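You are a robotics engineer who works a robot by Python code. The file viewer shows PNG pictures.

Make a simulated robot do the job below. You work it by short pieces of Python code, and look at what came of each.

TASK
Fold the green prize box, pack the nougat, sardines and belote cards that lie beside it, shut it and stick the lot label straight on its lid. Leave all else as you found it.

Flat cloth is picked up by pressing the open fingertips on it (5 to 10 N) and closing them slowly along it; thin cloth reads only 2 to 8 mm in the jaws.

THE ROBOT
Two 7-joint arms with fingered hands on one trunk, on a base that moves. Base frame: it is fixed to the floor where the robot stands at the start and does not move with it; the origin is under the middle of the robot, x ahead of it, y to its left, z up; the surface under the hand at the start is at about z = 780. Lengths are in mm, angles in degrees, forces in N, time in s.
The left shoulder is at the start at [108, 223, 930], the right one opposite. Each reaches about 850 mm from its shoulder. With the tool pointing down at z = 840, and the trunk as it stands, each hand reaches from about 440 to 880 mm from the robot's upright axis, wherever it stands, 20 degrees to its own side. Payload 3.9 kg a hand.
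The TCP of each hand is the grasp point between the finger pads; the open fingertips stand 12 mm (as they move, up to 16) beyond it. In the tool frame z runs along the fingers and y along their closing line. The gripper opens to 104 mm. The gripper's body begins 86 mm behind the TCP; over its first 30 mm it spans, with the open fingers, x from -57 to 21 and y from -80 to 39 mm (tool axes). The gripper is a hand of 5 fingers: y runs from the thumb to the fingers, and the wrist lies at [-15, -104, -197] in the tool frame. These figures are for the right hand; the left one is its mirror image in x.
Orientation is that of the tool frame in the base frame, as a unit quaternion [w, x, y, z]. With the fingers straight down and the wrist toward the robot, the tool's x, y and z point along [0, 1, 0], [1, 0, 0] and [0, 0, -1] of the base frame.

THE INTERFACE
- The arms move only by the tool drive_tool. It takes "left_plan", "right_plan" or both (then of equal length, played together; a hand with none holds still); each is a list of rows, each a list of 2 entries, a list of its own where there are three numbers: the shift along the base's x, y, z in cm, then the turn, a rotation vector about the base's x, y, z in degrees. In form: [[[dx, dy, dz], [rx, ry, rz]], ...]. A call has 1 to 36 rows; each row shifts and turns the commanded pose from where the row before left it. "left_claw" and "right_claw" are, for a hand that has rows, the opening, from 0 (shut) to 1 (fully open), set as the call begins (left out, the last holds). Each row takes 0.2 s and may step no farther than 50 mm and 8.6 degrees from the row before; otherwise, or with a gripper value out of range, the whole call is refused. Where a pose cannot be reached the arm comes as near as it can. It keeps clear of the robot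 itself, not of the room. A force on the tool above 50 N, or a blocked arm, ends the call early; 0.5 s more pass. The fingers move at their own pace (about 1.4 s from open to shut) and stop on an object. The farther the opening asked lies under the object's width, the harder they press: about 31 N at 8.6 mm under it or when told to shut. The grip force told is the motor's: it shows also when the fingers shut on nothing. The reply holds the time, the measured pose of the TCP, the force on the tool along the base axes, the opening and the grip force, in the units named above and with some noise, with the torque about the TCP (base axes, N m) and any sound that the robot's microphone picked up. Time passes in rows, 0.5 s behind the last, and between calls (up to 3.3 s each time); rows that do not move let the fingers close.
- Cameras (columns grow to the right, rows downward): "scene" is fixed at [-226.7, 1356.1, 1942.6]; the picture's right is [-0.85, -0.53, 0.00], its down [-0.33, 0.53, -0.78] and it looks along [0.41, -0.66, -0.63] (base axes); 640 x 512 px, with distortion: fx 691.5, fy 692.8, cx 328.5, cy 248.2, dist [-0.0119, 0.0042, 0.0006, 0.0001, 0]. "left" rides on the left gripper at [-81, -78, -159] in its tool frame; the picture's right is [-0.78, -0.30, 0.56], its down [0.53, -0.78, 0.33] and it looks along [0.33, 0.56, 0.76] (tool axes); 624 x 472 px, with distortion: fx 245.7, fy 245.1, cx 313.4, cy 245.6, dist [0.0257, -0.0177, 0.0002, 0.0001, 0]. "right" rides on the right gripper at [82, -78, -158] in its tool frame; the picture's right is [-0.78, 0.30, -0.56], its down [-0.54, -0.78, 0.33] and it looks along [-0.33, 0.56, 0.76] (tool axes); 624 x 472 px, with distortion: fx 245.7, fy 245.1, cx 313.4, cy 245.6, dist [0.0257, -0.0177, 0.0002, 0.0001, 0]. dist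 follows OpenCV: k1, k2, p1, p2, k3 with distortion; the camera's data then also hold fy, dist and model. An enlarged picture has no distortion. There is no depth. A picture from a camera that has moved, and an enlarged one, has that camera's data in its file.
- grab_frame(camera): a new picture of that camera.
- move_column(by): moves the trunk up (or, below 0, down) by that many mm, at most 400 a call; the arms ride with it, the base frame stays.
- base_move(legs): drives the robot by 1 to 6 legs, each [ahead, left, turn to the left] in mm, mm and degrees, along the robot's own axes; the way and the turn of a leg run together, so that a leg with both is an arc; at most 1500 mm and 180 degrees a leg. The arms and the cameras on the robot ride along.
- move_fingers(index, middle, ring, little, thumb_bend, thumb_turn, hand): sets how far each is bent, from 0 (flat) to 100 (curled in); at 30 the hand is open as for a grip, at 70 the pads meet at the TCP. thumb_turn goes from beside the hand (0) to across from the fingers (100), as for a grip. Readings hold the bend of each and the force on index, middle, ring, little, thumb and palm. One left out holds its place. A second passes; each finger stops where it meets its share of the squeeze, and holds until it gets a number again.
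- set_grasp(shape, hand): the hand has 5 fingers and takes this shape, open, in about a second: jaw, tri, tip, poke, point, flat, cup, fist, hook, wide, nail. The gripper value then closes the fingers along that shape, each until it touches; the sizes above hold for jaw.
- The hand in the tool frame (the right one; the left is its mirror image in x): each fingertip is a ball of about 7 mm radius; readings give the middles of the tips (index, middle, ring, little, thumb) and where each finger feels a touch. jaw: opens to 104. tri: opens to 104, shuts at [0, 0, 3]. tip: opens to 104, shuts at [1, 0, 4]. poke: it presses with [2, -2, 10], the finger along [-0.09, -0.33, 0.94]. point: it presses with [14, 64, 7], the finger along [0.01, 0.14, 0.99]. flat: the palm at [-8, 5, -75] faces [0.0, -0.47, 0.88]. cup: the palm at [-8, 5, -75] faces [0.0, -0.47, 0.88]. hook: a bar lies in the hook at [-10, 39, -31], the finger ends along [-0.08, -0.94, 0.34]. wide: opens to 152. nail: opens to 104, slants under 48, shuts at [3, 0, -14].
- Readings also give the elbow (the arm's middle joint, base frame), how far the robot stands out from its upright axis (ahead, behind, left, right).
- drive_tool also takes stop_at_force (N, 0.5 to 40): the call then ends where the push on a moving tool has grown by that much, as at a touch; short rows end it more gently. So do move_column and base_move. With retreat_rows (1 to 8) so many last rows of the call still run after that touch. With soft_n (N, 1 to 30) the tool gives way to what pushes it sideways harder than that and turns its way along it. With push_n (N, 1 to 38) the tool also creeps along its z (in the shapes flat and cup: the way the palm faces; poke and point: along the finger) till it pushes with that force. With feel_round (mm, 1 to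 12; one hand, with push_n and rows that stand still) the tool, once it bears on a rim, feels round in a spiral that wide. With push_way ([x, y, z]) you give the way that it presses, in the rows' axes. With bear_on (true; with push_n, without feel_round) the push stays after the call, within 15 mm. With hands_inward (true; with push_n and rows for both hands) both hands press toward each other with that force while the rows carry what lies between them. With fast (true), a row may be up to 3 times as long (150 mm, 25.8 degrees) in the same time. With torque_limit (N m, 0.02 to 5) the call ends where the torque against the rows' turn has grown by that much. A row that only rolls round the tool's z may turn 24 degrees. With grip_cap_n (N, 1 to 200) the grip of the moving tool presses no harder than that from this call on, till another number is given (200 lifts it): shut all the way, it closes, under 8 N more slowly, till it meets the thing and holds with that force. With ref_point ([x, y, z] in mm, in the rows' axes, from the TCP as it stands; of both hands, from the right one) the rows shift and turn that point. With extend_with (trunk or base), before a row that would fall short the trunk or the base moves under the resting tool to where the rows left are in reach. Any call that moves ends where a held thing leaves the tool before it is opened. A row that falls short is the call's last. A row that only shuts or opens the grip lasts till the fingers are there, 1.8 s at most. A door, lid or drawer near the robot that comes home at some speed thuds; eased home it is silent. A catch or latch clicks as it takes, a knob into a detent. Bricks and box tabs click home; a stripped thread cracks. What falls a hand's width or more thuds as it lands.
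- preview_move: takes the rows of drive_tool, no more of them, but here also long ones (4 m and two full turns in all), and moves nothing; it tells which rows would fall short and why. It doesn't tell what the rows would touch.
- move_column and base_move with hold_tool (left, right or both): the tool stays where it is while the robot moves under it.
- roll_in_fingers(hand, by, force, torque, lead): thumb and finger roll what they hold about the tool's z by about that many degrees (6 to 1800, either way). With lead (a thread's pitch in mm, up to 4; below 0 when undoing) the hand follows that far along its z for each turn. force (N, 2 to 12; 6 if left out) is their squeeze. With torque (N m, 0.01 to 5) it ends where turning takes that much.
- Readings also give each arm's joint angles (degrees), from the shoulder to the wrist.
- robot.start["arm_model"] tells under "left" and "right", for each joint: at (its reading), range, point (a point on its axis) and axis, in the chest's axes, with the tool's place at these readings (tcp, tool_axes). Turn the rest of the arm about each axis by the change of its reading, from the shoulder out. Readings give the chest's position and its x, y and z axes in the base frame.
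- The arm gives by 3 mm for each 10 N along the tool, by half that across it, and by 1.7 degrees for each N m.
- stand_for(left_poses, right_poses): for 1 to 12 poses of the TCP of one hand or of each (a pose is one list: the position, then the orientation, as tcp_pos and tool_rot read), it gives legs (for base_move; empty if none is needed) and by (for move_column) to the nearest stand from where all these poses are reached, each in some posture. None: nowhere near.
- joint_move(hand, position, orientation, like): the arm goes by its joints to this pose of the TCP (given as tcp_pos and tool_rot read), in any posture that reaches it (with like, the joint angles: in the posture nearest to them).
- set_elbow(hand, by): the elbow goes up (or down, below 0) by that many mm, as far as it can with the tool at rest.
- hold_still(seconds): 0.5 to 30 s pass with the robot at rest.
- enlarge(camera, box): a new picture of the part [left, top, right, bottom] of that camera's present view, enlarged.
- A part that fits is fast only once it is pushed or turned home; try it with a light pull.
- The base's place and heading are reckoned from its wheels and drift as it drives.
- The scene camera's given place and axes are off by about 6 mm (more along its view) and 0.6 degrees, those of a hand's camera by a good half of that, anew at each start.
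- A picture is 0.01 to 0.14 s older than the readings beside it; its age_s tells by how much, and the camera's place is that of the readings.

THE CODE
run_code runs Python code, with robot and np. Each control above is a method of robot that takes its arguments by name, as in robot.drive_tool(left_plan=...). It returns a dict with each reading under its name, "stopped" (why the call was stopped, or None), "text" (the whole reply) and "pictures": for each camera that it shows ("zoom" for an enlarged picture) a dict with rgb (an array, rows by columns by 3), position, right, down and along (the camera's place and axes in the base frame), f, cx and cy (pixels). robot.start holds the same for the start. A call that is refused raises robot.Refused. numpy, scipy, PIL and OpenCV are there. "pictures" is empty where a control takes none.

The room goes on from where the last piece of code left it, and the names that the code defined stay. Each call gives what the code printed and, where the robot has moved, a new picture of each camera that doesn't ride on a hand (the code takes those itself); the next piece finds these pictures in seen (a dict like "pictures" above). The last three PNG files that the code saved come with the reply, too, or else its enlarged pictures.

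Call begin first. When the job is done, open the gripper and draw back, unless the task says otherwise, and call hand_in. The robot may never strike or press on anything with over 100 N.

Request:
begin()

```text
The code runs in /workdir/runs/start0.
time_s: 0.0
left_tcp_pos: [495.1, 267.4, 984.4]
left_tool_rot: [-0.001, 0.707, 0.707, -0.001]
left_wrist_force: [-0.2, 1.2, -0.5]
left_wrist_torque: [-0.01, -0.01, 0.02]
left_opening: 104.0
left_grip_force: 0.0
left_shape: jaw
left_bend: [30.0, 30.0, 30.0, 30.0, 30.0, 97.0]
left_finger forces: [0.1, 0.1, 0.0, 0.1, 0.0, 0.0]
left_fingertips: [[-6.0, 58.0, 2.5], [11.4, 59.7, 4.0], [27.3, 59.9, -0.5], [43.4, 57.1, -19.5], [-0.4, -59.1, 1.8]]
left_joint angles: [116.7, 53.9, -43.8, 113.1, 80.9, -115.3, 50.1]
left_elbow: [307.7, 477.2, 966.6]
right_tcp_pos: [485.7, -133.4, 1025.2]
right_tool_rot: [0.0, 0.707, 0.708, 0.0]
right_wrist_force: [-0.1, 0.7, 0.7]
right_wrist_torque: [0.01, -0.01, -0.02]
right_opening: 103.5
right_grip_force: 0.1
right_shape: jaw
right_bend: [30.0, 30.0, 30.0, 30.0, 30.0, 97.0]
right_finger forces: [0.1, 0.0, 0.0, 0.0, 0.1, 0.1]
right_fingertips: [[5.6, 58.0, 2.7], [-10.8, 59.5, 3.6], [-27.4, 58.6, -0.2], [-42.9, 56.8, -19.5], [0.7, -59.3, 1.9]]
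right_joint angles: [133.7, 34.8, -58.8, 107.1, -94.5, 115.3, -111.8]
right_elbow: [361.5, -396.4, 1049.9]
trunk travel left (down, up): [-75.0, 316.0]
robot x, y, heading: [1.5, -4.0, 0.0]
stands out: [570.0, 452.0, 560.0, 471.0]
chest position: [72.1, -0.1, 942.7]
chest axes: [[0.9374, -0.0002, -0.3482], [0.0, 1.0, -0.0006], [0.3482, 0.0006, 0.9374]]
at 0 s; pictures: scene
```

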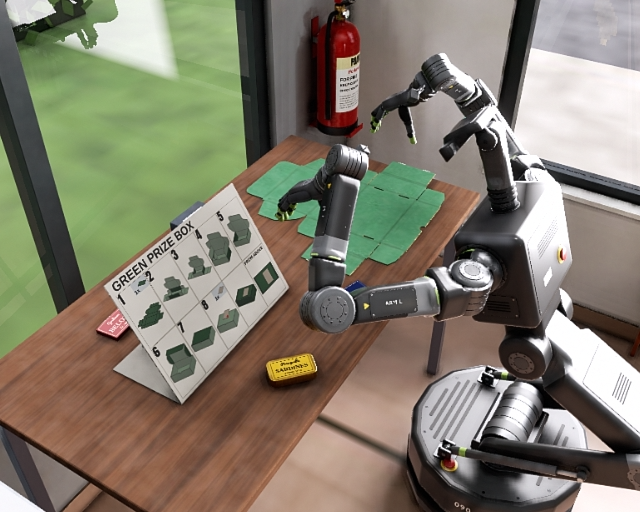

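```python
from PIL import Image
import numpy as np
def save(p,name,scale=1):
    im=Image.fromarray(np.asarray(p['rgb']).astype(np.uint8))
    if scale!=1: im=im.resize((int(im.width*scale),int(im.height*scale)),Image.LANCZOS)
    im.save(name)
r=robot.enlarge(camera='scene',box=[90,170,310,410])
print(r.keys()); save(r['pictures']['zoom'],'a.png'); print(r['pictures']['zoom']['rgb'].shape)
r=robot.grab_frame(camera='left'); save(r['pictures']['left'],'l.png',1.5)
r=robot.grab_frame(camera='right'); save(r['pictures']['right'],'r.png',1.5)
print({k:v for k,v in r['pictures']['right'].items() if k!='rgb'})
print(robot.start.keys())
print(robot.start['arm_model'])
```

```text
dict_keys(['stopped', 'text', '2.13 times; it has an f, cx and cy of its own', 'pictures'])
(512, 640, 3)
{'position': array([ 407. ,  -50.9, 1185.1]), 'right': array([ 0.2958, -0.7761,  0.5569]), 'down': array([-0.7778, -0.5342, -0.3314]), 'along': array([ 0.5546, -0.3351, -0.7616]), 'f': 245.7, 'cx': 313.4, 'cy': 245.6, 'fy': 245.1, 'dist': array([ 0.0257, -0.0177,  0.0002,  0.0001,  0.    ]), 'model': 'radial', 'age_s': 0.019}
dict_keys(['stopped', 'text', 'time_s', 'left_tcp_pos', 'left_tool_rot', 'left_wrist_force', 'left_wrist_torque', 'left_opening', 'left_grip_force', 'left_shape', 'left_bend', 'left_finger forces', 'left_fingertips', 'left_joint angles', 'left_elbow', 'right_tcp_pos', 'right_tool_rot', 'right_wrist_force', 'right_wrist_torque', 'right_opening', 'right_grip_force', 'right_shape', 'right_bend', 'right_finger forces', 'right_fingertips', 'right_joint angles', 'right_elbow', 'trunk travel left (down, up)', 'robot x, y, heading', 'stands out', 'chest position', 'chest axes', 'pictures', 'arm_model'])
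{'left': {'at': [116.73, 53.86, -43.83, 113.13, 80.88, -115.34, 50.08], 'range': [[-66.0, 170.0], [-23.0, 147.0], [-147.0, 147.0], [2.0, 144.0], [-164.0, 164.0], [-115.0, 115.0], [-172.0, 172.0]], 'point': [[37.0, 153.0, 0.0], [37.0, 222.5, 0.0], [88.7, 301.8, 26.3], [212.7, 478.9, 105.5], [219.1, 423.4, 187.1], [209.2, 280.9, 334.9], [255.6, 280.9, 305.3]], 'axis': [[0.0002, -1.0, -0.0006], [-0.4525, -0.0006, 0.8918], [-0.5257, -0.8076, -0.2673], [0.833, -0.425, -0.3542], [0.0479, 0.6933, -0.7191], [-0.4122, -0.642, -0.6465], [-0.8429, -0.0008, 0.5381]], 'slides': [False, False, False, False, False, False, False], 'tcp': [376.0, 266.0, 186.6], 'tool_axes': [[-0.0009, 1.0, 0.0001], [0.937, 0.0008, 0.3493], [0.3493, 0.0004, -0.937]]}, 'right': {'at': [133.68, 34.81, -58.81, 107.12, -94.48, 115.34, -111.78], 'range': [[-66.0, 170.0], [-23.0, 147.0], [-147.0, 147.0], [2.0, 144.0], [-164.0, 164.0], [-115.0, 115.0], [-172.0, 172.0]], 'point': [[37.1, -154.1, -0.2], [37.1, -223.6, -0.2], [95.3, -279.7, 55.7], [231.0, -396.7, 200.3], [224.7, -322.2, 265.0], [187.6, -149.7, 370.5], [233.9, -149.7, 341.0]], 'axis': [[0.0002, -1.0, -0.0006], [0.6928, 0.0006, -0.7211], [0.5922, -0.571, 0.5685], [-0.8058, -0.4256, 0.4118], [-0.1808, 0.839, 0.5132], [-0.4992, 0.3713, -0.7829], [0.8433, 0.0004, -0.5375]], 'slides': [False, False, False, False, False, False, False], 'tcp': [354.4, -134.6, 222.3], 'tool_axes': [[-0.0002, 1.0, 0.0005], [0.9368, 0.0, 0.35], [0.35, 0.0005, -0.9368]]}}
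at 0 s; pictures: a.png, l.png, r.png
```

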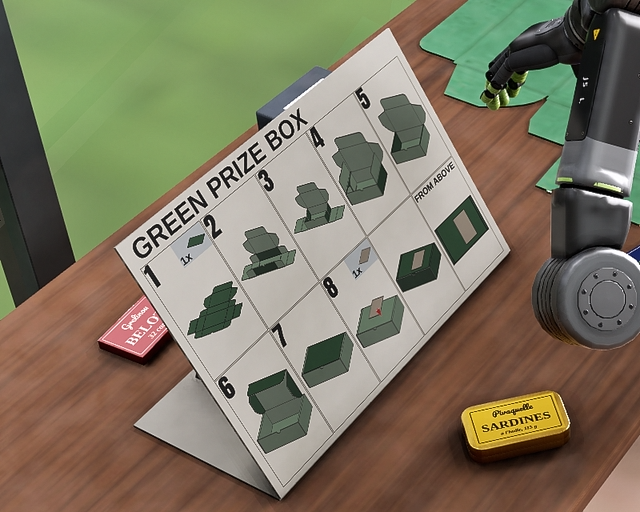

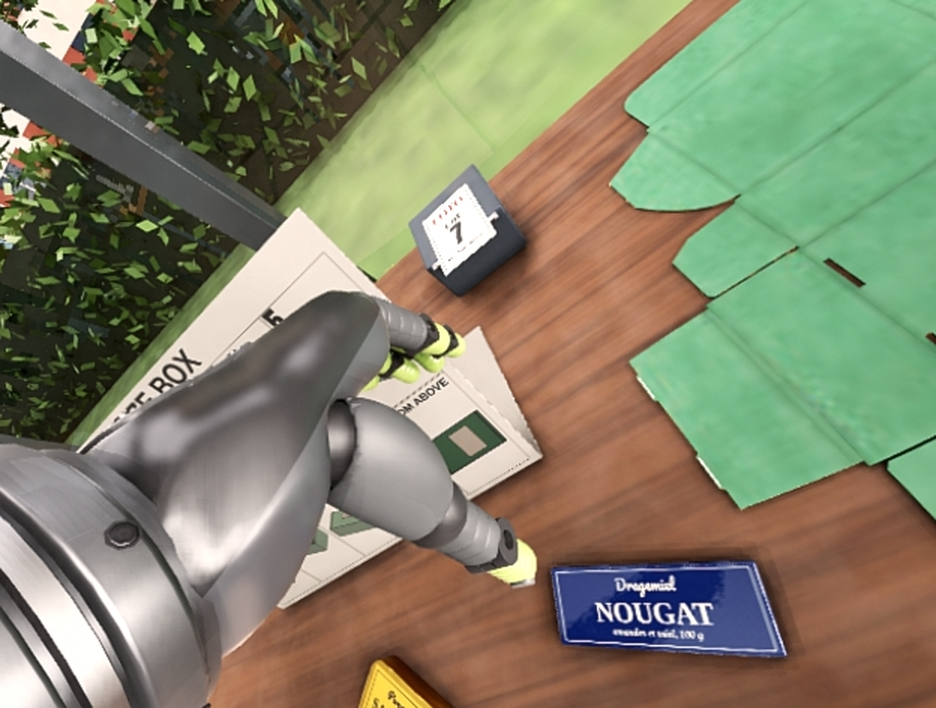

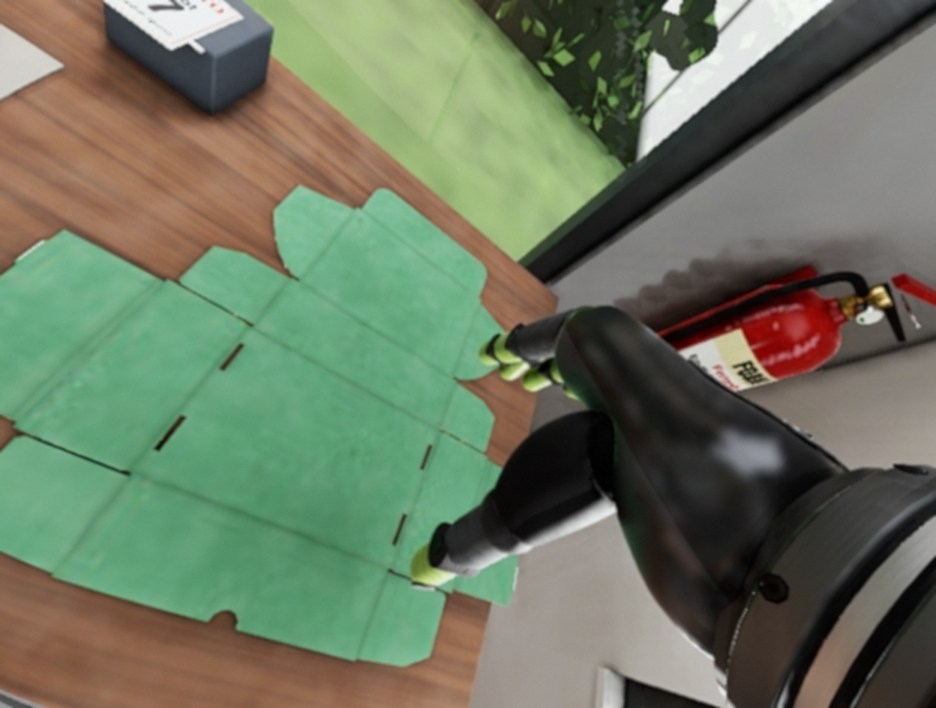

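```python
import cv2
for i,b in enumerate([[120,235,225,345],[185,190,290,300],[150,280,255,400]]):
    r=robot.enlarge(camera='scene',box=b)
    save(r['pictures']['zoom'],f'z{i}.png',1.6)
print({k:v for k,v in r['pictures']['zoom'].items() if k!='rgb'})
```

```text
{'position': array([-226.7, 1356.1, 1942.6]), 'right': array([-0.8485, -0.5292,  0.    ]), 'down': array([-0.3311,  0.5309, -0.7801]), 'along': array([ 0.4128, -0.6619, -0.6256]), 'f': 2953.2, 'cx': 858.5, 'cy': -135.8, 'age_s': 0.056}
at 0 s; pictures: z0.png, z1.png, z2.png
```

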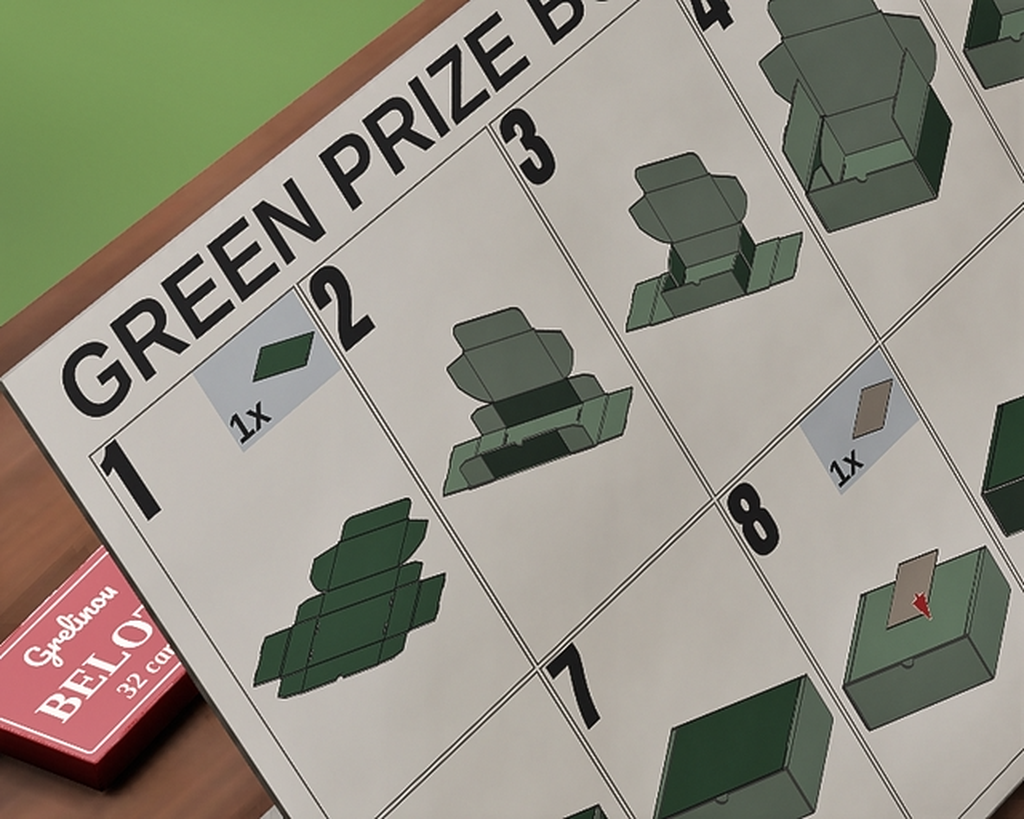

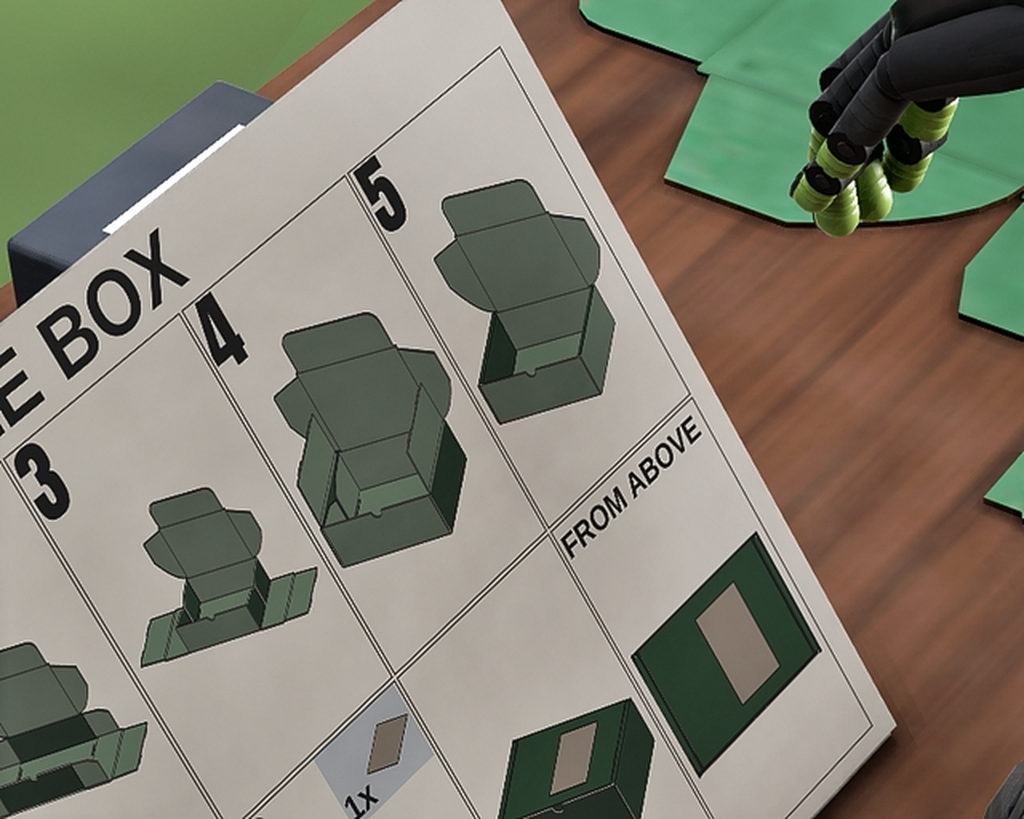

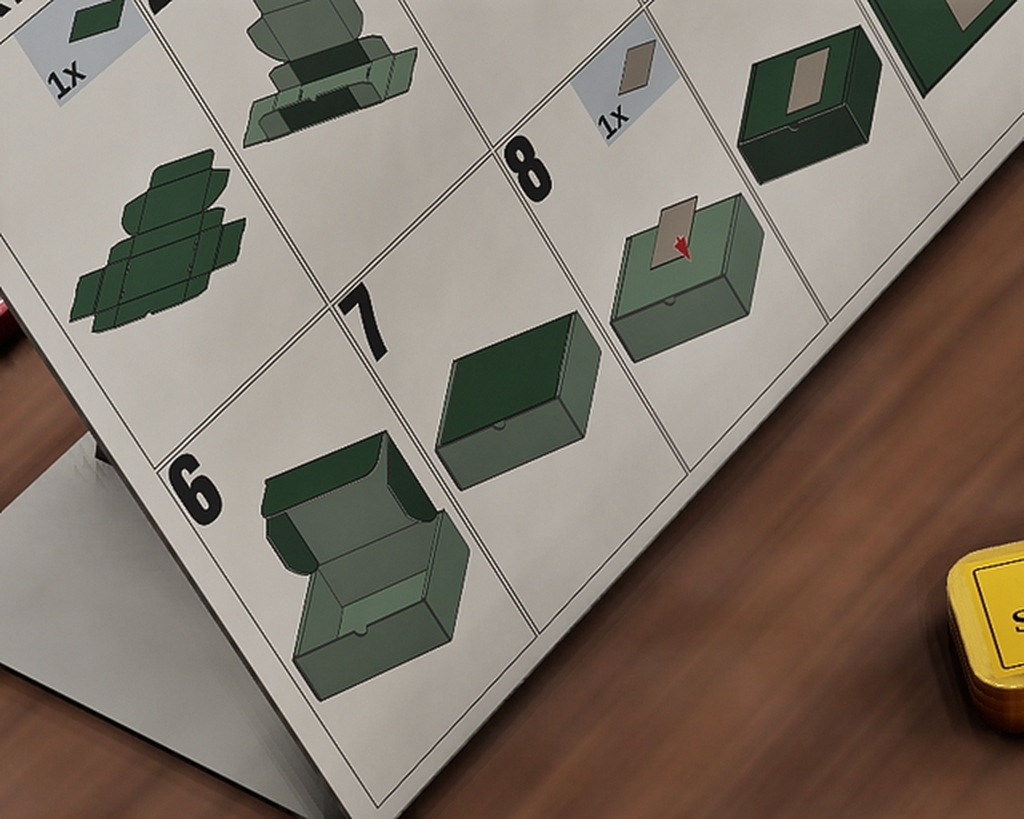

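```python
src = r'''
import numpy as np, cv2
from PIL import Image, ImageDraw
from scipy.spatial.transform import Rotation as Rot
def save(p,name,scale=1):
    a=p['rgb'] if isinstance(p,dict) else p
    im=Image.fromarray(np.asarray(a).astype(np.uint8))
    if scale!=1: im=im.resize((int(im.width*scale),int(im.height*scale)),Image.LANCZOS)
    im.save(name)
def camR(p):
    R=np.array([p['right'],p['down'],p['along']],float)
    u,s,vt=np.linalg.svd(R); return u@vt
def proj(p,P):
    P=np.asarray(P,float); sh=P.shape[:-1]
    X=(P.reshape(-1,3)-np.asarray(p['position']))@camR(p).T
    z=np.where(X[:,2]>1,X[:,2],np.nan)
    x=X[:,0]/z; y=X[:,1]/z
    d=p.get('dist',None)
    if d is not None:
        k1,k2,p1,p2,k3=d; r2=x*x+y*y
        bad=r2>3.2
        f=1+k1*r2+k2*r2*r2+k3*r2**3
        x,y=x*f+2*p1*x*y+p2*(r2+2*x*x), y*f+p1*(r2+2*y*y)+2*p2*x*y
        x[bad]=np.nan
    return np.stack([x*p['f']+p['cx'],y*p.get('fy',p['f'])+p['cy']],-1).reshape(sh+(2,))
def ray(p,uv):
    u,v=uv
    x=(u-p['cx'])/p['f']; y=(v-p['cy'])/p.get('fy',p['f'])
    d=p.get('dist',None)
    if d is not None:
        k1,k2,p1,p2,k3=d; x0,y0=x,y
        for _ in range(30):
            r2=x*x+y*y; f=1+k1*r2+k2*r2*r2+k3*r2**3
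            x=(x0-2*p1*x*y-p2*(r2+2*x*x))/f; y=(y0-p1*(r2+2*y*y)-2*p2*x*y)/f
    w=camR(p).T@np.array([x,y,1.]); return w/np.linalg.norm(w)
def onz(p,uv,z):
    w=ray(p,uv); o=np.asarray(p['position'],float); return o+w*(z-o[2])/w[2]
def onplane(p,uv,P0,n):
    w=ray(p,uv); o=np.asarray(p['position'],float); n=np.asarray(n,float); return o+w*((np.asarray(P0)-o)@n)/(w@n)
def tri(obs):
    A=np.zeros((3,3)); b=np.zeros(3)
    for p,uv in obs:
        w=ray(p,uv); M=np.eye(3)-np.outer(w,w); A+=M; b+=M@np.asarray(p['position'],float)
    X=np.linalg.solve(A,b)
    return X,[float(np.linalg.norm(np.cross(X-np.asarray(p['position']),ray(p,uv)))) for p,uv in obs]
def ortho(p,x0,x1,y0,y1,z,s=2.0,grid=50):
    # picture: up = +x, left = +y
    xs=x1-(np.arange(int((x1-x0)*s))+.5)/s; ys=y1-(np.arange(int((y1-y0)*s))+.5)/s
    Y,X=np.meshgrid(ys,xs); P=np.stack([X,Y,np.full_like(X,z)],-1)
    uv=np.nan_to_num(proj(p,P),nan=-100).astype(np.float32)
    im=cv2.remap(np.asarray(p['rgb']).astype(np.uint8),uv[...,0],uv[...,1],cv2.INTER_CUBIC)
    if grid:
        for x in range(int(np.ceil(x0/grid)*grid),int(x1),grid):
            r=int((x1-x)*s); cv2.putText(im,str(x),(2,r-2),0,0.4,(255,255,0),1)
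            for y in range(int(np.ceil(y0/grid)*grid),int(y1),grid):
                c=int((y1-y)*s); cv2.drawMarker(im,(c,r),(255,255,0),cv2.MARKER_CROSS,7,1)
        for y in range(int(np.ceil(y0/grid)*grid),int(y1),grid):
            cv2.putText(im,str(y),(int((y1-y)*s)+2,12),0,0.4,(255,255,0),1)
    return im
def q2R(q): return Rot.from_quat([q[1],q[2],q[3],q[0]]).as_matrix()
def R2q(R):
    q=Rot.from_matrix(R).as_quat(); return [float(q[3]),float(q[0]),float(q[1]),float(q[2])]
def rv(v): return Rot.from_rotvec(np.radians(np.asarray(v,float))).as_matrix()
def Rx(a): return rv([a,0,0])
def Ry(a): return rv([0,a,0])
def Rz(a): return rv([0,0,a])
RDOWN=np.array([[0,1,0],[1,0,0],[0,0,-1.]])
'''
open('/workdir/h1.py','w').write(src); exec(src)
pl=robot.grab_frame(camera='left')['pictures']['left']; pr=robot.grab_frame(camera='right')['pictures']['right']; ps=robot.grab_frame(camera='scene')['pictures']['scene']
save(ortho(pl,250,950,-500,500,781,1.2),'ol.png'); save(ortho(pr,250,950,-500,500,781,1.2),'or.png'); save(ortho(ps,200,1000,-550,1000,781,0.9,100),'os.png')
```

```text
at 0 s; pictures: ol.png, or.png, os.png
```

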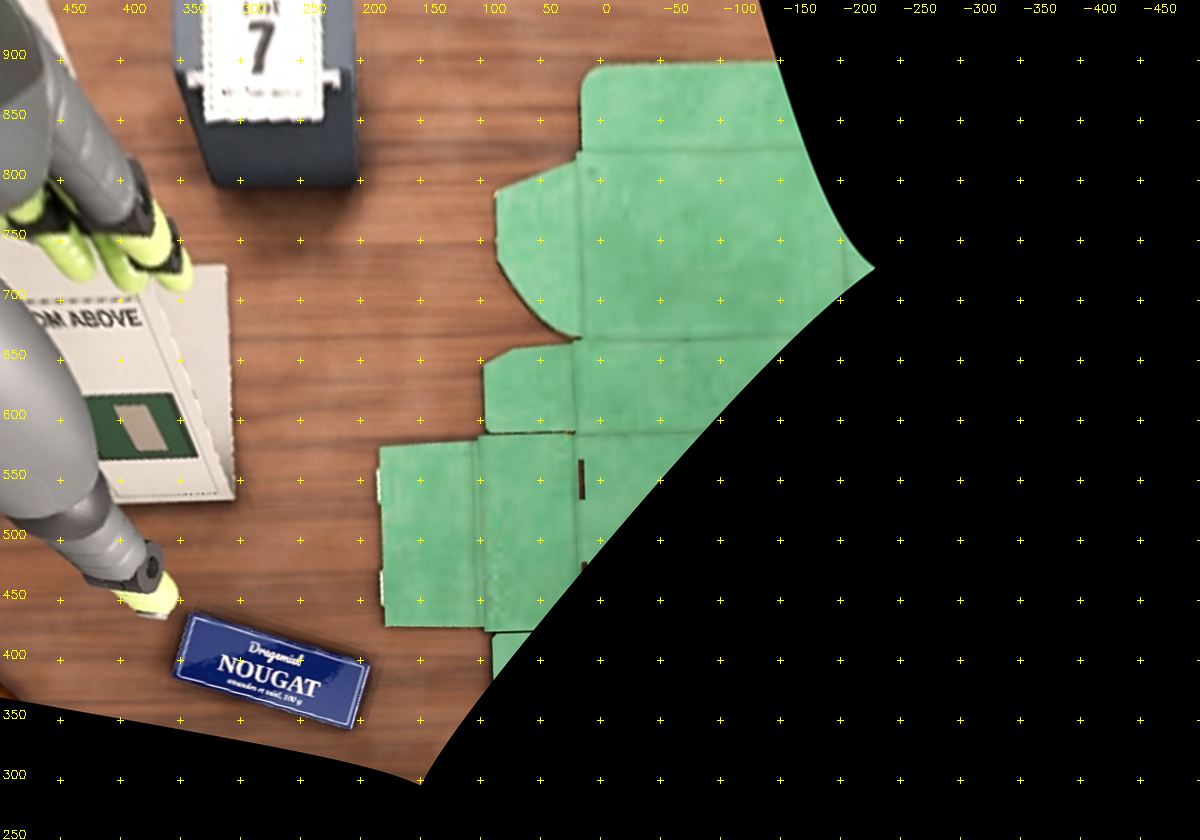

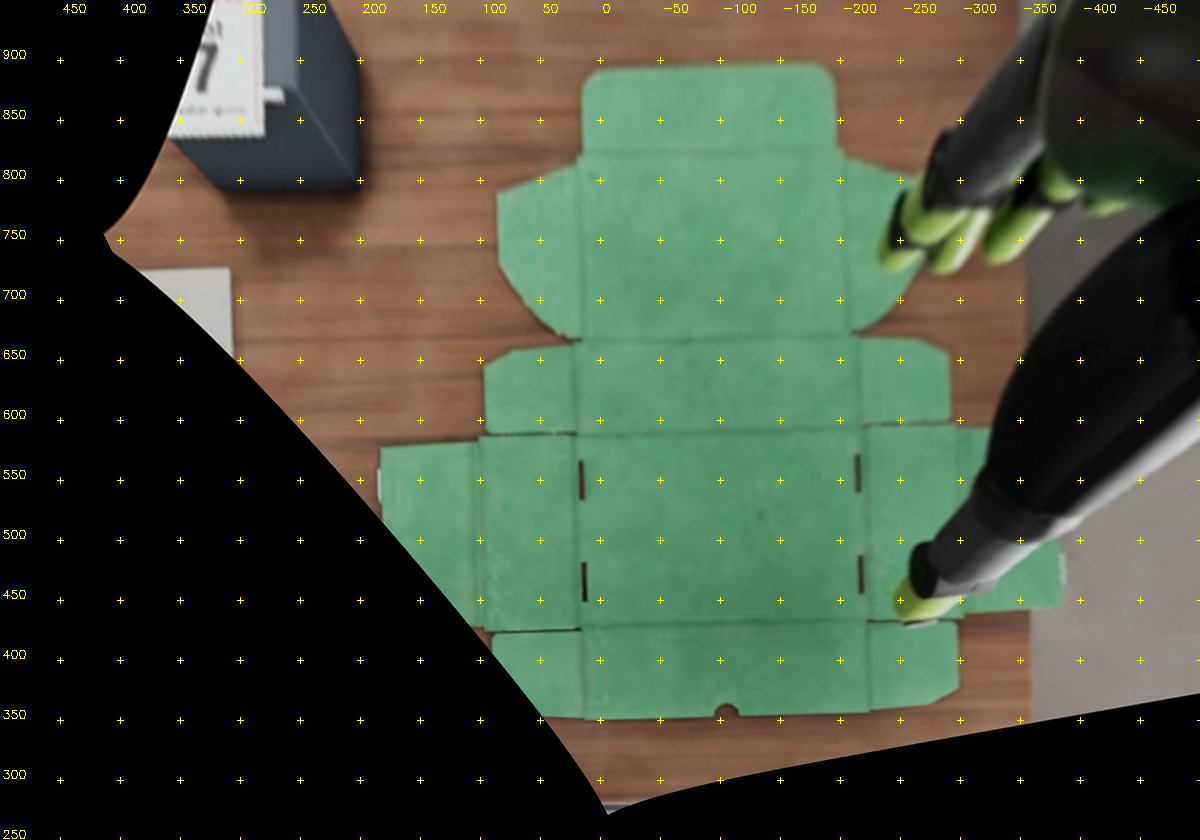

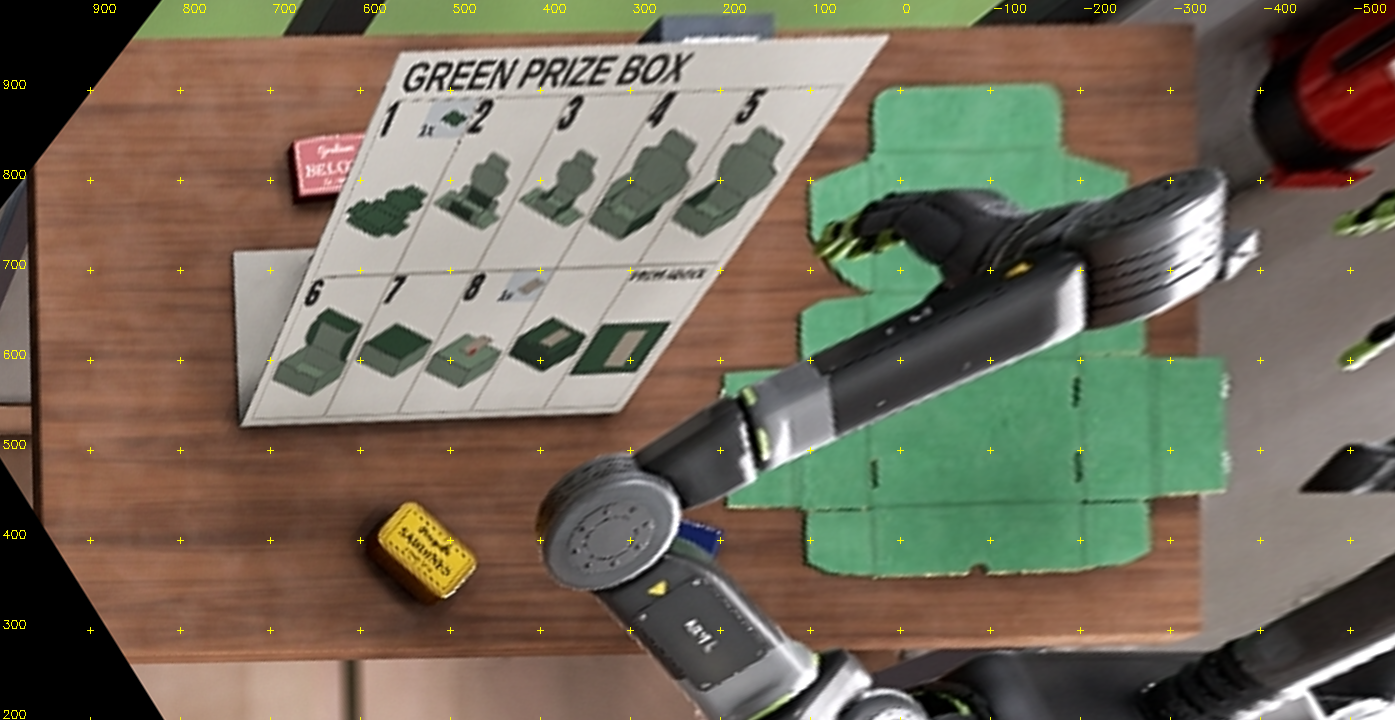

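```python
import time
r=robot.enlarge(camera='scene',box=[235,125,465,295]); save(r['pictures']['zoom'],'z0.png',1.8)
r=robot.enlarge(camera='left',box=[255,95,375,205]); save(r['pictures']['zoom'],'z1.png',1.4); pzl=r['pictures']['zoom']
r=robot.enlarge(camera='left',box=[405,140,624,350]); save(r['pictures']['zoom'],'z2.png',1.8)
```

```text
at 0 s; pictures: z0.png, z1.png, z2.png
```

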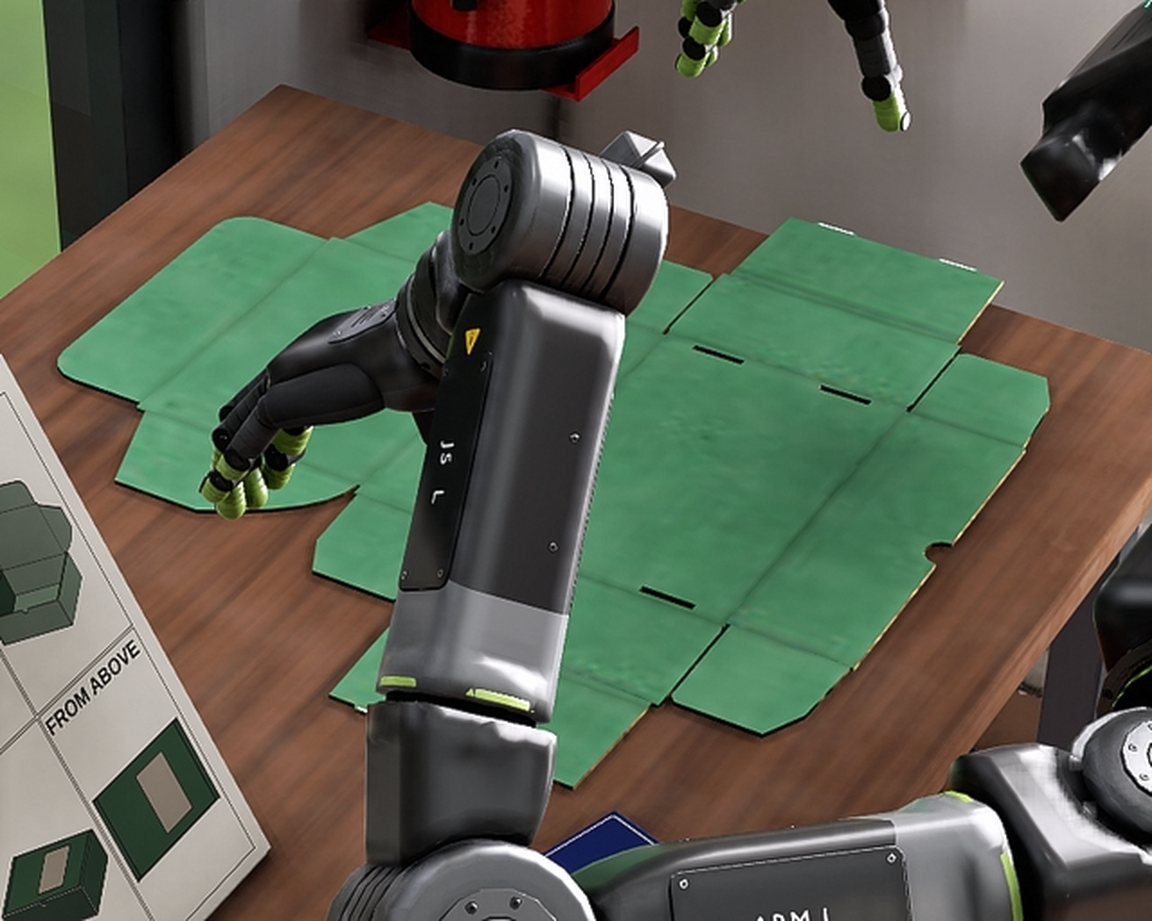

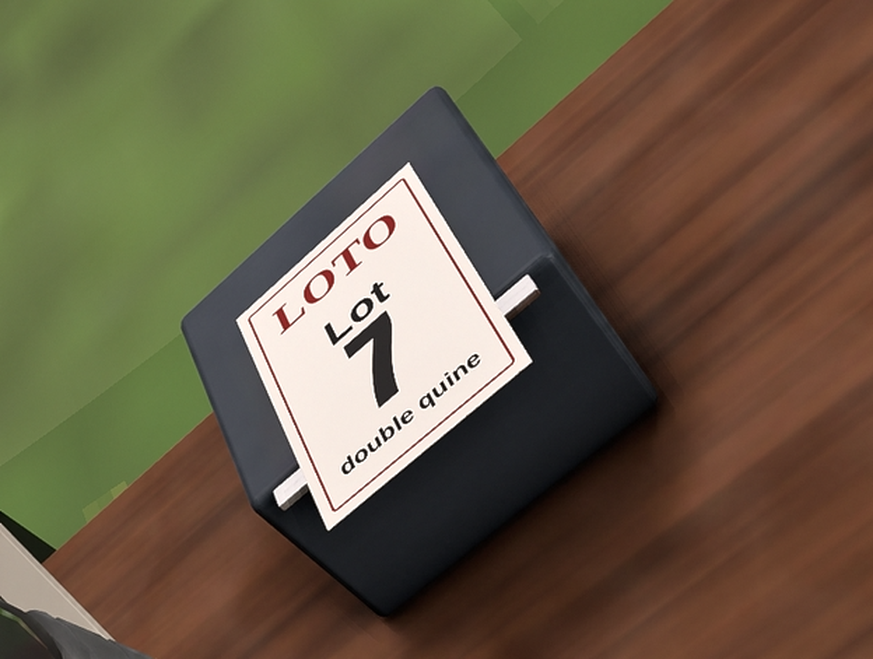

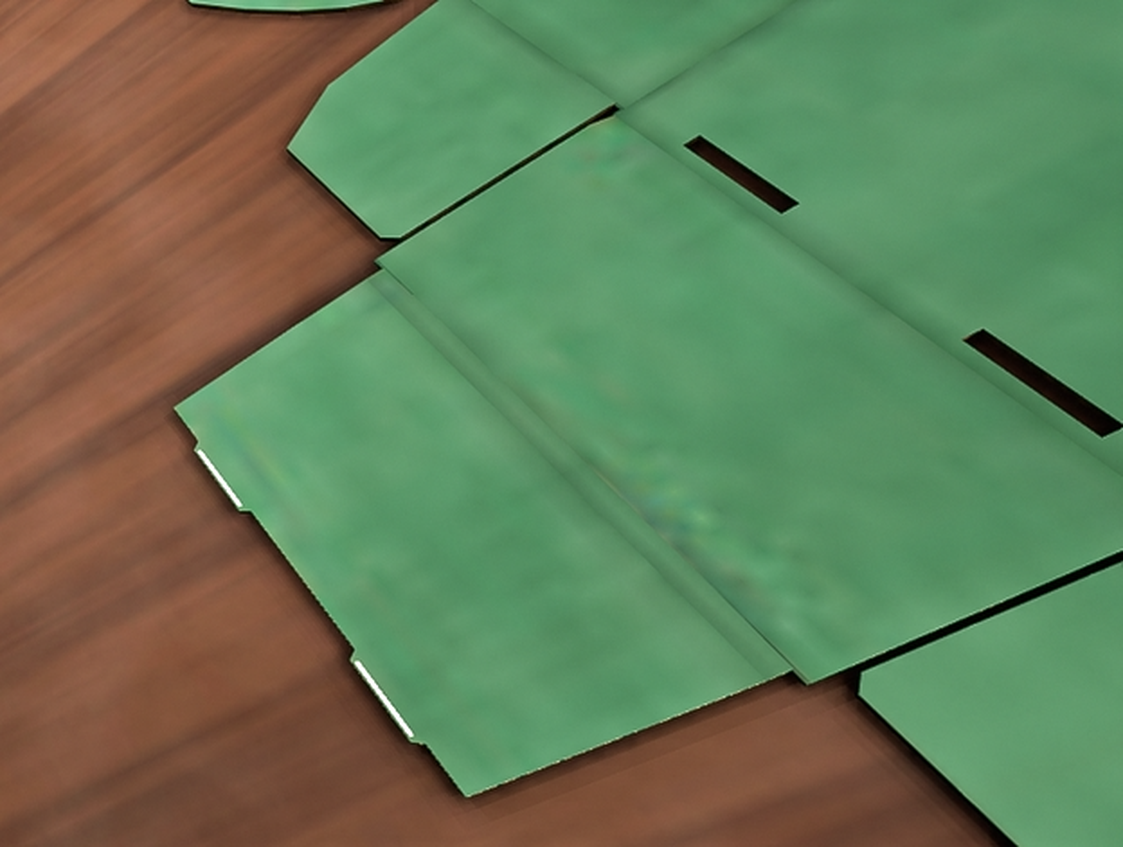

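```python
src = r'''
S={}
def upd(r,quiet=False):
    for k,v in r.items():
        if k not in('pictures','text'): S[k]=v
    if r.get('stopped') and not quiet: print('STOPPED:',r['stopped'])
    for k in r:
        if 'sound' in k or 'heard' in k: print('SOUND',k,r[k])
    t=r.get('text','')
    for ln in t.split('\n'):
        if any(w in ln.lower() for w in ('sound','click','thud','heard','short','microphone','crack','blocked')): print('>>',ln)
    return r
def pose(h): return np.array(S[h+'_tcp_pos'],float), q2R(S[h+'_tool_rot'])
def st(h=None):
    for hh in ([h] if h else ['left','right']):
        print(hh,'p',S[hh+'_tcp_pos'],'F',S[hh+'_wrist_force'],'T',S[hh+'_wrist_torque'],'ff',S[hh+'_finger forces'],'bend',S[hh+'_bend'],'j',np.round(S[hh+'_joint angles']).astype(int).tolist(),'elb',np.round(S[hh+'_elbow']).astype(int).tolist())
def tips(h):
    p,R=pose(h); return p+np.array(S[h+'_fingertips'])@R.T
def grab(c): return robot.grab_frame(camera=c)['pictures'][c]
def zoom(c,box): return robot.enlarge(camera=c,box=[int(b) for b in box])['pictures']['zoom']
def seg_rows(p0,R0,p1,R1,step=30,astep=7,n=None):
    d=np.asarray(p1,float)-p0; w=np.degrees(Rot.from_matrix(R1@R0.T).as_rotvec())
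    if n is None: n=max(1,int(np.ceil(np.linalg.norm(d)/step)),int(np.ceil(np.linalg.norm(w)/astep)))
    return [[(d/n/10).tolist(),(w/n).tolist()] for _ in range(n)]
AM=robot.start['arm_model']
def fk_chest(h,q):
    m=AM[h]; R=np.eye(3); t=np.zeros(3); pts=[]
    for i in range(7):
        a=np.array(m['axis'][i]); a=a/np.linalg.norm(a); c=np.array(m['point'][i])
        pts.append(R@c+t)
        Ri=rv(a*(q[i]-m['at'][i])); t=R@(c-Ri@c)+t; R=R@Ri
    return R@np.array(m['tcp'])+t, R@np.array(m['tool_axes']).T, np.array(pts)
def fk(h,q,cp=None,cA=None):
    cp=np.array(S['chest position']) if cp is None else cp
    cA=np.array(S['chest axes']).T if cA is None else cA
    p,R,pts=fk_chest(h,q); return cp+cA@p, cA@R, cp+pts@cA.T
'''
open('/workdir/h2.py','w').write(src); exec(src)
upd(robot.start)
print(fk('left',S['left_joint angles'])[:2])
r=upd(robot.move_column(by=220)); print(r['text'])
```

```text
(array([489.62357459, 266.10695699, 986.54595401]), array([[-0.00150803,  0.99996938,  0.0010547 ],
       [ 0.99999806,  0.00152286, -0.0016705 ],
       [-0.00163195,  0.00105192, -0.99996911]]))
time_s: 3.4
left_tcp_pos: [493.9, 267.5, 1204.0]
left_tool_rot: [0.002, 0.707, 0.707, 0.001]
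left_wrist_force: [-0.1, 0.7, -0.7]
left_wrist_torque: [0.01, -0.04, 0.0]
left_opening: 104.0
left_grip_force: 0.0
left_shape: jaw
left_bend: [30.0, 30.0, 30.0, 30.0, 30.0, 97.0]
left_finger forces: [0.0, 0.0, 0.0, 0.1, 0.1, 0.0]
left_fingertips: [[-6.0, 58.0, 2.5], [11.4, 59.7, 4.0], [27.3, 59.9, -0.5], [43.4, 57.1, -19.5], [-0.4, -59.1, 1.8]]
left_joint angles: [88.0, 44.8, -39.6, 101.0, 64.2, -111.4, 38.5]
left_elbow: [259.9, 446.6, 1179.8]
right_tcp_pos: [488.1, -134.0, 1243.8]
right_tool_rot: [0.0, 0.707, 0.708, 0.001]
right_wrist_force: [-0.1, -0.7, 0.5]
right_wrist_torque: [0.0, 0.0, -0.01]
right_opening: 103.5
right_grip_force: 0.0
right_shape: jaw
right_bend: [30.0, 30.0, 30.0, 30.0, 30.0, 97.0]
right_finger forces: [0.0, 0.0, 0.1, 0.0, 0.0, 0.0]
right_fingertips: [[5.6, 58.0, 2.7], [-10.8, 59.5, 3.6], [-27.4, 58.6, -0.2], [-42.9, 56.8, -19.5], [0.7, -59.3, 1.9]]
right_joint angles: [112.6, 33.8, -68.2, 96.0, -102.6, 103.3, -121.8]
right_elbow: [283.8, -390.8, 1287.6]
trunk travel left (down, up): [-295.0, 96.0]
robot x, y, heading: [1.5, -4.0, 0.0]
stands out: [570.0, 369.0, 526.0, 465.0]
chest position: [-17.3, 1.3, 1180.5]
chest axes: [[0.9993, 0.0, -0.037], [0.0, 1.0, -0.0004], [0.037, 0.0004, 0.9993]]
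at 3 s; pictures: scene
```

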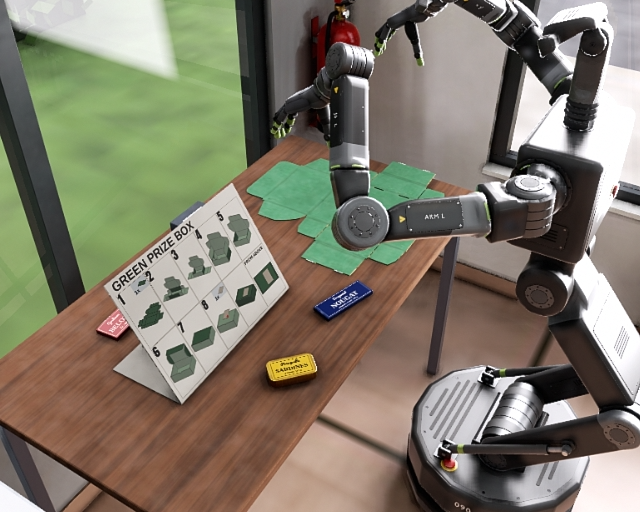

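```python
pl1=grab('left'); pr1=grab('right'); ps1=grab('scene')
save(pl1,'l.png',1.5); save(pr1,'r.png',1.5)
FT={}
for b in [0,15,30,45,60,70,85,100]:
    r=upd(robot.move_fingers(hand='right',index=b,middle=b,ring=b,little=b,thumb_bend=0,thumb_turn=0))
    print(b,S['right_bend'],S['right_fingertips']); FT[b]=S['right_fingertips']
r=upd(robot.move_fingers(hand='right',index=0,middle=0,ring=0,little=0))
for tt in [0,50,100]:
  for b in [0,30,70,100]:
    r=upd(robot.move_fingers(hand='right',thumb_bend=b,thumb_turn=tt))
    print(tt,b,S['right_bend'][4:],S['right_fingertips'][4])
for sh in ['poke','point','flat','nail','hook','wide','tip','jaw']:
    r=upd(robot.set_grasp(shape=sh,hand='right')); print(sh,S['right_bend'],S['right_fingertips'],S['right_opening'])
```

```text
0 [10.0, 0.0, 0.0, 2.0, 7.0, 29.0] [[10.8, 84.3, -12.4], [-11.2, 105.7, -18.5], [-32.8, 97.5, -24.2], [-51.8, 74.4, -34.6], [91.5, -62.7, -51.0]]
15 [15.0, 15.0, 15.0, 13.0, 2.0, 0.0] [[9.1, 79.4, -8.3], [-10.1, 84.6, -3.4], [-30.2, 79.6, -8.6], [-47.7, 68.0, -27.0], [107.1, -46.1, -89.3]]
30 [30.0, 30.0, 30.0, 30.0, 2.0, 0.0] [[6.3, 59.7, 2.9], [-11.0, 58.9, 3.6], [-28.1, 60.3, 0.1], [-43.4, 57.0, -18.8], [107.1, -46.1, -89.3]]
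45 [35.0, 45.0, 45.0, 44.0, 2.0, 0.0] [[5.1, 52.1, 4.2], [-10.3, 39.9, 4.4], [-28.3, 40.0, -0.4], [-43.7, 41.6, -12.3], [107.3, -45.2, -89.7]]
60 [60.0, 60.0, 60.0, 47.0, 2.0, 0.0] [[6.1, 19.5, 3.8], [-11.2, 20.3, 3.7], [-27.6, 21.1, -0.4], [-45.9, 36.6, -11.1], [107.3, -45.2, -89.7]]
70 [70.0, 70.0, 70.0, 57.0, 2.0, 0.0] [[6.1, 7.7, 4.4], [-10.9, 7.0, 3.5], [-27.2, 8.4, 0.5], [-40.7, 22.6, -8.9], [107.3, -45.2, -89.7]]
85 [77.0, 82.0, 82.0, 68.0, 2.0, 0.0] [[5.3, -8.9, -8.5], [-9.9, -13.0, -19.3], [-24.3, -14.4, -23.4], [-40.8, 9.4, -10.0], [107.3, -45.2, -89.7]]
100 [87.0, 95.0, 95.0, 79.0, 1.0, 0.0] [[3.4, -17.7, -29.7], [-9.6, -15.6, -47.9], [-23.5, -19.0, -53.3], [-34.0, -14.1, -22.2], [107.3, -45.2, -89.7]]
0 0 [1.0, 0.0] [107.3, -45.2, -89.7]
0 30 [29.0, 1.0] [107.7, -28.0, -80.1]
0 70 [78.0, 13.0] [93.3, 14.4, -60.2]
0 100 [100.0, 6.0] [39.0, 41.9, -49.0]
50 0 [0.0, 36.0] [78.8, -69.4, -36.5]
50 30 [30.0, 50.0] [70.9, -55.9, -21.1]
50 70 [32.0, 47.0] [63.4, -16.5, -10.4]
50 100 [100.0, 25.0] [35.3, 36.3, -37.3]
100 0 [20.0, 50.0] [68.8, -68.2, -25.2]
100 30 [31.0, 95.0] [3.3, -60.0, 1.6]
100 70 [32.0, 100.0] [-2.0, -16.2, 4.4]
100 100 [83.0, 81.0] [6.4, 20.9, -7.6]
poke [68.0, 91.0, 93.0, 92.0, 100.0, 94.0] [[2.3, 4.7, 5.9], [-10.1, -3.1, -44.1], [-25.1, -7.4, -51.2], [-38.1, -9.0, -55.2], [11.7, 1.2, -38.4]] 0.0
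point [26.0, 98.0, 98.0, 96.0, 99.0, 59.0] [[15.1, 65.7, -0.9], [-10.1, -7.6, -55.1], [-25.1, -10.1, -60.2], [-37.5, -10.7, -62.2], [18.9, 32.0, -24.4]] 0.0
flat [2.0, 5.0, 8.0, 16.0, 34.0, 21.0] [[11.6, 95.0, -23.1], [-10.9, 99.9, -11.8], [-32.9, 87.6, -15.6], [-56.0, 65.8, -27.7], [41.6, 55.7, -46.7]] 95.7
nail [29.0, 91.0, 91.0, 92.0, 32.0, 90.0] [[0.9, 59.9, 2.1], [-9.6, -3.7, -44.3], [-25.6, -6.6, -49.5], [-37.3, -7.3, -55.2], [8.6, -52.5, 4.0]] 100.0
hook [56.0, 48.0, 55.0, 63.0, 34.0, 17.0] [[8.6, 34.9, -15.1], [-9.1, 41.0, -7.6], [-27.4, 34.6, -14.5], [-47.0, 25.3, -29.1], [48.0, 49.6, -41.1]] 39.9
wide [15.0, 18.0, 17.0, 6.0, 0.0, 80.0] [[5.4, 81.4, -14.3], [-11.1, 79.8, -12.1], [-26.3, 78.5, -14.3], [-46.3, 73.1, -33.4], [6.1, -79.3, -11.0]] 127.2
tip [30.0, 90.0, 92.0, 91.0, 25.0, 96.0] [[0.9, 59.7, 2.0], [-9.4, -2.1, -42.9], [-26.1, -7.2, -50.0], [-36.6, -7.2, -54.3], [0.9, -61.0, 0.8]] 104.2
jaw [32.0, 33.0, 36.0, 40.0, 28.0, 97.0] [[5.7, 58.2, 2.2], [-12.1, 54.5, 3.9], [-28.5, 50.7, 2.0], [-46.0, 47.3, -14.4], [-0.4, -60.1, 1.9]] 98.3
at 40 s; pictures: scene, l.png, r.png
```

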